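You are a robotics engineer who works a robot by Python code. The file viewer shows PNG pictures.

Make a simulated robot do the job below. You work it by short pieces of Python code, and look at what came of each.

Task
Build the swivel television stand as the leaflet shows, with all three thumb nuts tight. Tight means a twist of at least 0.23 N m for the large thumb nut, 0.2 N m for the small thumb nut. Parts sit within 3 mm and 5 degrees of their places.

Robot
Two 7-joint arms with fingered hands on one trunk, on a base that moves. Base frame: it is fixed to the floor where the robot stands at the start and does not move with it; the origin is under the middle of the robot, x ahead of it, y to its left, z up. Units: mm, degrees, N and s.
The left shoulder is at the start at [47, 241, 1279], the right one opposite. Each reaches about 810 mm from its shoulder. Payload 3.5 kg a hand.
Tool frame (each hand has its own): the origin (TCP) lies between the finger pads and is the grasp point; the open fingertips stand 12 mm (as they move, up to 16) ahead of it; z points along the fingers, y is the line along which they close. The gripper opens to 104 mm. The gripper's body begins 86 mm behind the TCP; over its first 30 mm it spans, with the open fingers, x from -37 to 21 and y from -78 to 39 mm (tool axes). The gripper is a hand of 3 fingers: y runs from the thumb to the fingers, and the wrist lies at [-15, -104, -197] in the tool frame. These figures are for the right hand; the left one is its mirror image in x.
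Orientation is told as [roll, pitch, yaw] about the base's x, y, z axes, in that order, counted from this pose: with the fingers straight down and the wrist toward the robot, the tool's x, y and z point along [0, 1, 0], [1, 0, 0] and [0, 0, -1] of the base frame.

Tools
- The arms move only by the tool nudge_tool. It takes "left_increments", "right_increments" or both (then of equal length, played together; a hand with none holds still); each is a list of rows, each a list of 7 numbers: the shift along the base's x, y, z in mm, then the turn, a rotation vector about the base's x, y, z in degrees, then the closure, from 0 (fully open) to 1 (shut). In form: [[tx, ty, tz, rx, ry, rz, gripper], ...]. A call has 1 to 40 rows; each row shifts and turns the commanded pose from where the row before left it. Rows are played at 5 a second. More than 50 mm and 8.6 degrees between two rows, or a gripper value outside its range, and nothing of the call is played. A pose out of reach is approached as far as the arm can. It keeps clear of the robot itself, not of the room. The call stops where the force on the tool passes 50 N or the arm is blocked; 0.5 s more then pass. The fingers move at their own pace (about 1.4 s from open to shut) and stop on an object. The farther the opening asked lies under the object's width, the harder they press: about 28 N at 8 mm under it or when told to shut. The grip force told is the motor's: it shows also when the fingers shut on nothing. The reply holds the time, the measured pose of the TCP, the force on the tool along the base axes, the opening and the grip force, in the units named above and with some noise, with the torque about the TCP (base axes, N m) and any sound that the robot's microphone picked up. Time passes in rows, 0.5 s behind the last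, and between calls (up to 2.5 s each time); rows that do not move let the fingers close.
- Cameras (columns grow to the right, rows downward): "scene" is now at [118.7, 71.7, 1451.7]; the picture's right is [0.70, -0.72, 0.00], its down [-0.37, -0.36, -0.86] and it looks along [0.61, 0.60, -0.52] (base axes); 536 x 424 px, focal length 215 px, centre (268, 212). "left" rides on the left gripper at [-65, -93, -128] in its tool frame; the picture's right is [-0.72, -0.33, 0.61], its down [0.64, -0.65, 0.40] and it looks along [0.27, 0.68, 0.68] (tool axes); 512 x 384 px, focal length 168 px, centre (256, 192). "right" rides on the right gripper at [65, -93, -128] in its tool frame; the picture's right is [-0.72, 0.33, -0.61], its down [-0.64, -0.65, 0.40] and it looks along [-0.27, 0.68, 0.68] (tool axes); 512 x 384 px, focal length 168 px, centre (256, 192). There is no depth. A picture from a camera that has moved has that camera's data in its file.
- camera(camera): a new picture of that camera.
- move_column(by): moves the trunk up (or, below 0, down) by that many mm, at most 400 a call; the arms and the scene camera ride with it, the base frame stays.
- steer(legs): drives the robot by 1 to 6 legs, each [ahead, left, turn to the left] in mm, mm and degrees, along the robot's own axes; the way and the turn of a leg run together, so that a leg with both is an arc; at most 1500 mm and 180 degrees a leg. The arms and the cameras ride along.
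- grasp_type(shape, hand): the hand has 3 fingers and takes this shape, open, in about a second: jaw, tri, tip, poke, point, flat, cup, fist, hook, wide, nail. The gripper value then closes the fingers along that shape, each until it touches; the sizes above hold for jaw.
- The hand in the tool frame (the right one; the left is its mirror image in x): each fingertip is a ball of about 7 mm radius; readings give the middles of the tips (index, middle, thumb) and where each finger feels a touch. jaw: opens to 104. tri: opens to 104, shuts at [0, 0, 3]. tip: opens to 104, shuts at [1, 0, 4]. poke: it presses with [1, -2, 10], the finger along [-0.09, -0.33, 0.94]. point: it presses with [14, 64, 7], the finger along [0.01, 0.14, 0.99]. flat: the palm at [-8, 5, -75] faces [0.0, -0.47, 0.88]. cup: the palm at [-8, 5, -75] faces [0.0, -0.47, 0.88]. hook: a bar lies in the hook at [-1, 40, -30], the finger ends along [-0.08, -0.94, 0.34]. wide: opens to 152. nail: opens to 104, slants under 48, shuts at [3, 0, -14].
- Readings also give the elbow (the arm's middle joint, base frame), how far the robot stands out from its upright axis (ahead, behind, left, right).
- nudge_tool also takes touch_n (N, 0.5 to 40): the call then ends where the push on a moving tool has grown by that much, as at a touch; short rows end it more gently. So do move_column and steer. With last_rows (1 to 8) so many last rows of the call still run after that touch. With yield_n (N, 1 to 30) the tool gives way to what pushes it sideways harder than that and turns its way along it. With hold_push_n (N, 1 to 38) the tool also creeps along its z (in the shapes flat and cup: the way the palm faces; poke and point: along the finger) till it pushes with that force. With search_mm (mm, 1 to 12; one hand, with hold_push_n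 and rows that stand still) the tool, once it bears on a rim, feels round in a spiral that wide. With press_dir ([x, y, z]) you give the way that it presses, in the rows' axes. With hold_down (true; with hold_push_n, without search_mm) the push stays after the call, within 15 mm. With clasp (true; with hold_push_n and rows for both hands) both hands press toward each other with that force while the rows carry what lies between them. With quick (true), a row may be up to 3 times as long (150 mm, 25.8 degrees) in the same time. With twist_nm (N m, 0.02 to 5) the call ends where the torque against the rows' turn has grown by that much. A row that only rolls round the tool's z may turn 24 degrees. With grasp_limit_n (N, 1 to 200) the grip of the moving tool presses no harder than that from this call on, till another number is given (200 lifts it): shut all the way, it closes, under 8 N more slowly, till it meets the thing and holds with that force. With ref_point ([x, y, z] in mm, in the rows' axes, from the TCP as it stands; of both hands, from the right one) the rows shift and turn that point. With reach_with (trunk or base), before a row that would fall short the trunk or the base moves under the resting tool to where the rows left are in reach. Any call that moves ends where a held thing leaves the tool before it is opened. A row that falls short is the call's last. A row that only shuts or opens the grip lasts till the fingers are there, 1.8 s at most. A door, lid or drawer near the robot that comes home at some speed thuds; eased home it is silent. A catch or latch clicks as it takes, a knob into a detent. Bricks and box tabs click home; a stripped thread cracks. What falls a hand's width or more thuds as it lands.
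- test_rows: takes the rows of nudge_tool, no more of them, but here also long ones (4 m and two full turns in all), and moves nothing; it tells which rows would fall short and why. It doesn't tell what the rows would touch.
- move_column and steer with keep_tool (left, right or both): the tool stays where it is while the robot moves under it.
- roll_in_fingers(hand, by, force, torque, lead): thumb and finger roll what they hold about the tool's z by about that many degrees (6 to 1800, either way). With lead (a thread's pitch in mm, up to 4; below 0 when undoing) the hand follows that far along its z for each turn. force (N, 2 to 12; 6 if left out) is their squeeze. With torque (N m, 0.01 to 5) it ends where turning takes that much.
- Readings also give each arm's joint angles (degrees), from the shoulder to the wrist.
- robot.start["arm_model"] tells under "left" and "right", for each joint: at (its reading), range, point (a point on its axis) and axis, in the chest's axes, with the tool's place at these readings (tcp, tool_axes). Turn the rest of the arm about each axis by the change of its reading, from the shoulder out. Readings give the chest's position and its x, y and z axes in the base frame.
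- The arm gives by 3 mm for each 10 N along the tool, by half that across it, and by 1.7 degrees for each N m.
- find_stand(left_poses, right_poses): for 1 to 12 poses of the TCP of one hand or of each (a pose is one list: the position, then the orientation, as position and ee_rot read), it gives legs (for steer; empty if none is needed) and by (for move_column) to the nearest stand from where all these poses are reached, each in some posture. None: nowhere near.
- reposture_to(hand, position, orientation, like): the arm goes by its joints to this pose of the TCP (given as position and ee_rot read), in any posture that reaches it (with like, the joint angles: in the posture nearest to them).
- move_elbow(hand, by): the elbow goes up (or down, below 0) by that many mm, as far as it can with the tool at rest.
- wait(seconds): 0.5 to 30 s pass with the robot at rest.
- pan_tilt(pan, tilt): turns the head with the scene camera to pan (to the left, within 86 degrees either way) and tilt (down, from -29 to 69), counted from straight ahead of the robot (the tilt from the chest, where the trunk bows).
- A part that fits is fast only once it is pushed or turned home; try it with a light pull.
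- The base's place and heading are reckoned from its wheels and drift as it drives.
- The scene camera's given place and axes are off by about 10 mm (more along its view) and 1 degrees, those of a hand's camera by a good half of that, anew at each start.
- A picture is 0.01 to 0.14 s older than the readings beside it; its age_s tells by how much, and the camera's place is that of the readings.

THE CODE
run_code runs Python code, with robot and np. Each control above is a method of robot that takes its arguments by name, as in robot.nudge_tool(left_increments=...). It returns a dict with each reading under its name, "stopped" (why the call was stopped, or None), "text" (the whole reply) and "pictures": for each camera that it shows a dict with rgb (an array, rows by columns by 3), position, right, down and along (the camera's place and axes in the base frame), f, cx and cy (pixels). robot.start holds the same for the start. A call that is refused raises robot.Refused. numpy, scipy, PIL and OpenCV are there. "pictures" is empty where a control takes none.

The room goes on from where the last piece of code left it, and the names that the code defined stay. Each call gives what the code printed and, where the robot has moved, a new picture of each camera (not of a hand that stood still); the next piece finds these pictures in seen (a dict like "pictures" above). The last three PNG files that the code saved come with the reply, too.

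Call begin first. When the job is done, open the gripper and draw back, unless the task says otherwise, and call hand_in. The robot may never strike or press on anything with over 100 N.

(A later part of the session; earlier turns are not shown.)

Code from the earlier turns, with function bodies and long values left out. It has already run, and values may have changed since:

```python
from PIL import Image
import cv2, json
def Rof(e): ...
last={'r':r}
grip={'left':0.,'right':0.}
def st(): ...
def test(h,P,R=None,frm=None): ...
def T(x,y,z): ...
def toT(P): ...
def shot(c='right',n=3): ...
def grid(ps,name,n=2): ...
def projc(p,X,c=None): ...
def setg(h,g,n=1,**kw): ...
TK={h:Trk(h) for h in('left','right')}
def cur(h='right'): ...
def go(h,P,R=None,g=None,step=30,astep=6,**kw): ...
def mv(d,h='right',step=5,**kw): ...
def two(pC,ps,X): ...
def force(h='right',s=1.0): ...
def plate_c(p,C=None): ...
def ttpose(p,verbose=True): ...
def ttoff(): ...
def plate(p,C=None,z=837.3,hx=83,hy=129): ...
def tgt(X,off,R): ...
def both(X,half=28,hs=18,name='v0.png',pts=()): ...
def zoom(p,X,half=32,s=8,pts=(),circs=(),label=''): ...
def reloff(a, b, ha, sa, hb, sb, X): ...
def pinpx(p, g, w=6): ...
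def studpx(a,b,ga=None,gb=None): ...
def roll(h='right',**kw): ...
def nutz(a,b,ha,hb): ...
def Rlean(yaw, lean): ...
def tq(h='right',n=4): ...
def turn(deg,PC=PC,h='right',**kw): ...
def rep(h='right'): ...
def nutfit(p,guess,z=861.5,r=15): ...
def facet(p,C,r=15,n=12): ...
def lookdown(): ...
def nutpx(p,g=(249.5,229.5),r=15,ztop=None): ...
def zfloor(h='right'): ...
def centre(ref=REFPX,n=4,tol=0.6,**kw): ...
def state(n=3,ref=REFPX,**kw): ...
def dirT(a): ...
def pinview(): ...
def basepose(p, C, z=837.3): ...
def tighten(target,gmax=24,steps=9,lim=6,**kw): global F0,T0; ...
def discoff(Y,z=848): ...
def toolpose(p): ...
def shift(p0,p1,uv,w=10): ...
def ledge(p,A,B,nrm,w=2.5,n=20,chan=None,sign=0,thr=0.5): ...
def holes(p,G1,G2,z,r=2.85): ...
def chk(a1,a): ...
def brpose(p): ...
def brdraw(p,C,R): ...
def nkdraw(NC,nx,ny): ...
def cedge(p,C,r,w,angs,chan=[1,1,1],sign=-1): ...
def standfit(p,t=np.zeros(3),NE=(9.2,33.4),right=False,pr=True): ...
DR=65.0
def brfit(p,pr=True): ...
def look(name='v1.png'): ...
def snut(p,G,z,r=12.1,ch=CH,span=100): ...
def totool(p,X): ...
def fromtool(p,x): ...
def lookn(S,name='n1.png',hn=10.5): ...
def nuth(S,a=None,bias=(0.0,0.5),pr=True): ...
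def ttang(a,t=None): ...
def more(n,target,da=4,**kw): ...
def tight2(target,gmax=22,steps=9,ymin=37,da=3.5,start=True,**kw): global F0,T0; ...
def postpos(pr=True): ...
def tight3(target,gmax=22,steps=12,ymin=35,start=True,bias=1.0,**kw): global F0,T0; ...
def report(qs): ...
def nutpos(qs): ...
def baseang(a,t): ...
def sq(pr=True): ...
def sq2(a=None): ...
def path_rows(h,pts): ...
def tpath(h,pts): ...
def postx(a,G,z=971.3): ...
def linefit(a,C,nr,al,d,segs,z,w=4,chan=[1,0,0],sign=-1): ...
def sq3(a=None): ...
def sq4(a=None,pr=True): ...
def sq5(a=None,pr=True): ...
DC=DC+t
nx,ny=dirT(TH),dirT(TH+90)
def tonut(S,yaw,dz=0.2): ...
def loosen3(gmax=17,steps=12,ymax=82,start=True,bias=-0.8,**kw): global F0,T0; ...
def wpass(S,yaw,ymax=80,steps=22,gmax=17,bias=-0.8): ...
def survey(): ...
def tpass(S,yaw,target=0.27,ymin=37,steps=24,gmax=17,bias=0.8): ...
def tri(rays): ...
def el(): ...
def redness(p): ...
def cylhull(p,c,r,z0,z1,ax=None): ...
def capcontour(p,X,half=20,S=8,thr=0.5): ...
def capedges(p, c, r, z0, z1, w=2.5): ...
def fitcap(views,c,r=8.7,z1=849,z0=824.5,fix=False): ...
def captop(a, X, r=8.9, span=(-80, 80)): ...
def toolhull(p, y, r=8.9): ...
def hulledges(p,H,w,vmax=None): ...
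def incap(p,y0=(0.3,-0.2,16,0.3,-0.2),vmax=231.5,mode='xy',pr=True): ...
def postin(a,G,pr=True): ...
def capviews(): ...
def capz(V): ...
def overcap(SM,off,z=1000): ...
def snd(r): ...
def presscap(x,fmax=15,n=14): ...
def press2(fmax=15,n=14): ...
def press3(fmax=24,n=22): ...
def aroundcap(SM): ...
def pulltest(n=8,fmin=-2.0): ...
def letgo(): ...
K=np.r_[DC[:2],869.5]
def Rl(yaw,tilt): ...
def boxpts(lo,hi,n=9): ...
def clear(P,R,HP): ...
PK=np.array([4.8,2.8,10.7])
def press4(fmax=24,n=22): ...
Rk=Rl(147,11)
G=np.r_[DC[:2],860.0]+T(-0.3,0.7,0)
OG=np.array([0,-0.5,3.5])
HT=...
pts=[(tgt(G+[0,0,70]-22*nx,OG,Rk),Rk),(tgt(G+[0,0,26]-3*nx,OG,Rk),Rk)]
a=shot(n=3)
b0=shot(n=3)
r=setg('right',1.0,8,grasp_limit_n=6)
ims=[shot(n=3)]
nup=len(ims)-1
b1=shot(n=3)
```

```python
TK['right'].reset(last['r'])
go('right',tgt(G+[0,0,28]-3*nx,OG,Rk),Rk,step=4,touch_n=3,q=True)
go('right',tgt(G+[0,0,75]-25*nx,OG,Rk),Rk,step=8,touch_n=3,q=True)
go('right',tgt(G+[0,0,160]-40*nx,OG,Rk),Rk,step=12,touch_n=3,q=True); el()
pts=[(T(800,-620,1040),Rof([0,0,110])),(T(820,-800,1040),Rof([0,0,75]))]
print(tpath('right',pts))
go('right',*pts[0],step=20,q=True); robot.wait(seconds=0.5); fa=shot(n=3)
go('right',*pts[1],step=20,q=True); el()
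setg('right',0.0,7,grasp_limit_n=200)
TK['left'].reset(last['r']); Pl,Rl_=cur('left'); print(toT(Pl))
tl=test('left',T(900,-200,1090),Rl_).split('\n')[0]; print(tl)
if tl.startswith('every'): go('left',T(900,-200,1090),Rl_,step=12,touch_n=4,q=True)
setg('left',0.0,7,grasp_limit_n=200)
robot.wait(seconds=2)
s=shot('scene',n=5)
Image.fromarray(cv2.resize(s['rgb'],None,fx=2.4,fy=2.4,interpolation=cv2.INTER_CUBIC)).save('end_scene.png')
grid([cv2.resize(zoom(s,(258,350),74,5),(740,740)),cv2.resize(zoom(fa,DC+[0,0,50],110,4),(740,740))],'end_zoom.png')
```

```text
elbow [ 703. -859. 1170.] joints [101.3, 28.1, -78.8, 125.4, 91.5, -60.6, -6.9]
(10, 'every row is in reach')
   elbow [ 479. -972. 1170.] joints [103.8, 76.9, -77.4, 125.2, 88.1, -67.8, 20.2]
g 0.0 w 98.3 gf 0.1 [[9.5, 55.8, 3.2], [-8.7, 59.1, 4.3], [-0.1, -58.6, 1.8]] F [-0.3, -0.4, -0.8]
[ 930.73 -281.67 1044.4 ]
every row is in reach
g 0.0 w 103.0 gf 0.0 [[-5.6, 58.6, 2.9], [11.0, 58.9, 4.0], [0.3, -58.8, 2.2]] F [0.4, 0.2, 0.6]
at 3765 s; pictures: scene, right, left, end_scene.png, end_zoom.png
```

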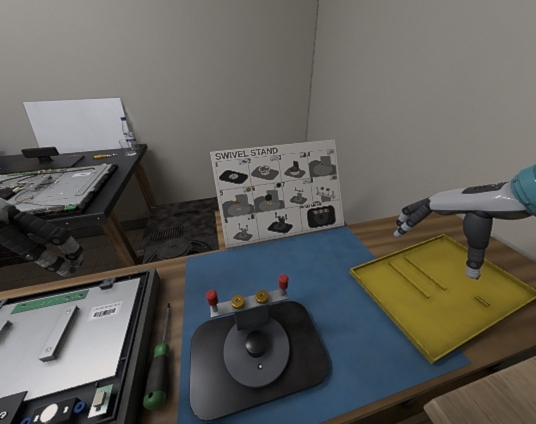

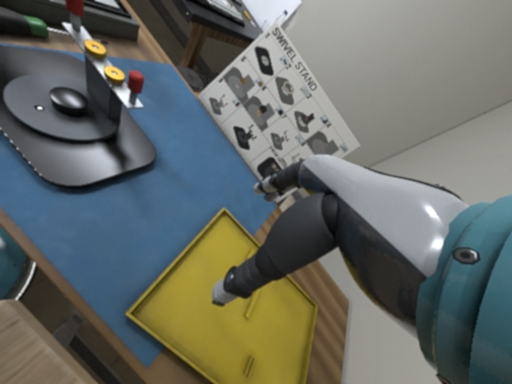

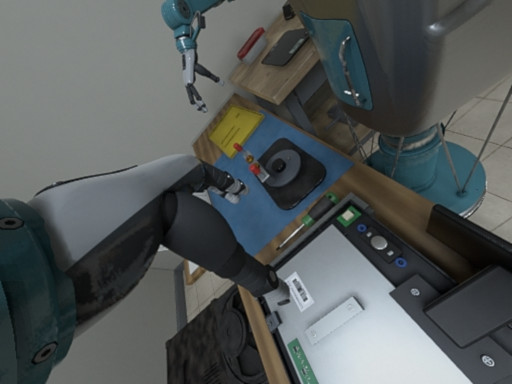

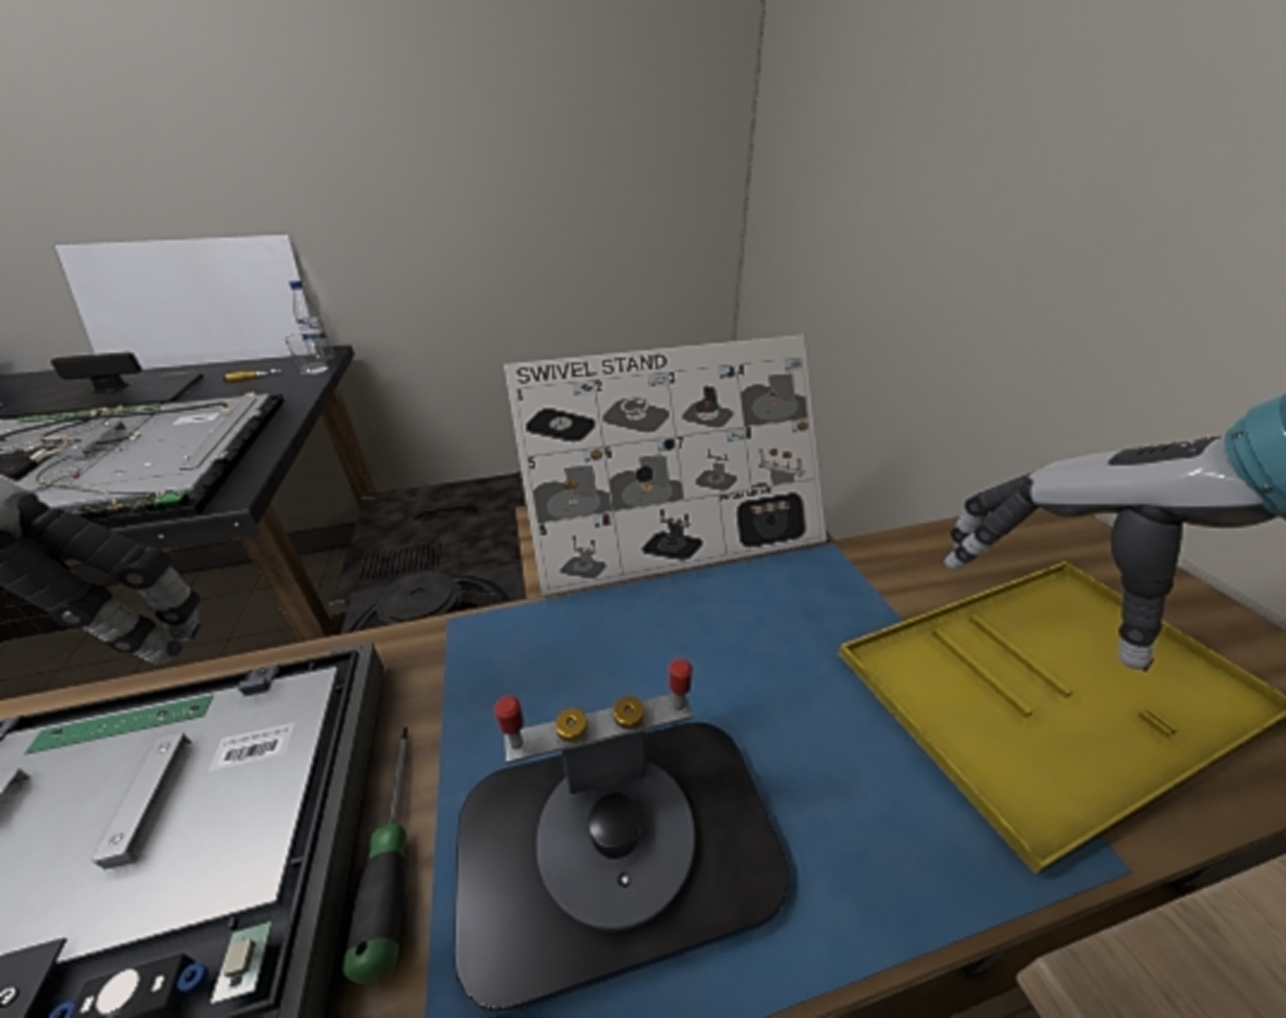

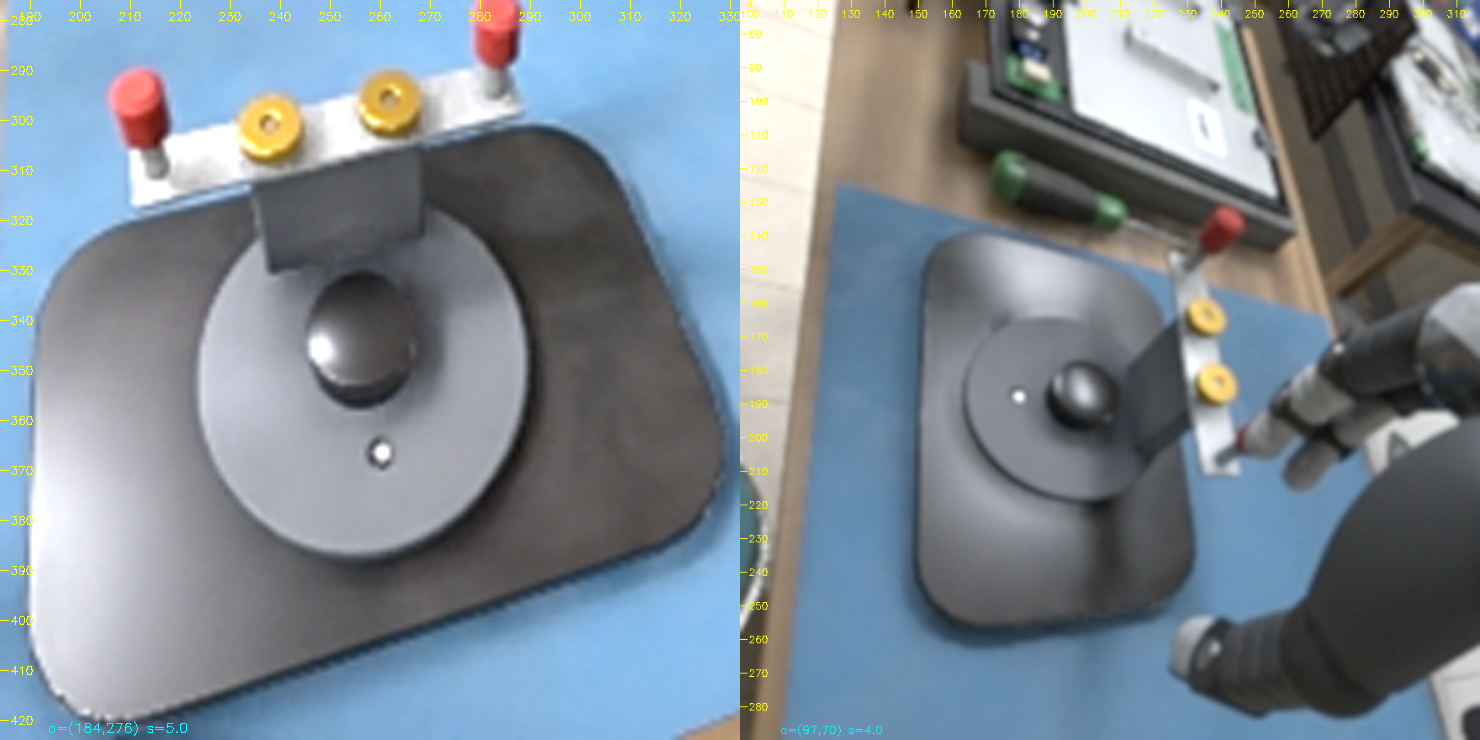

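Request:
hand_in()

```text
Handed in.
```

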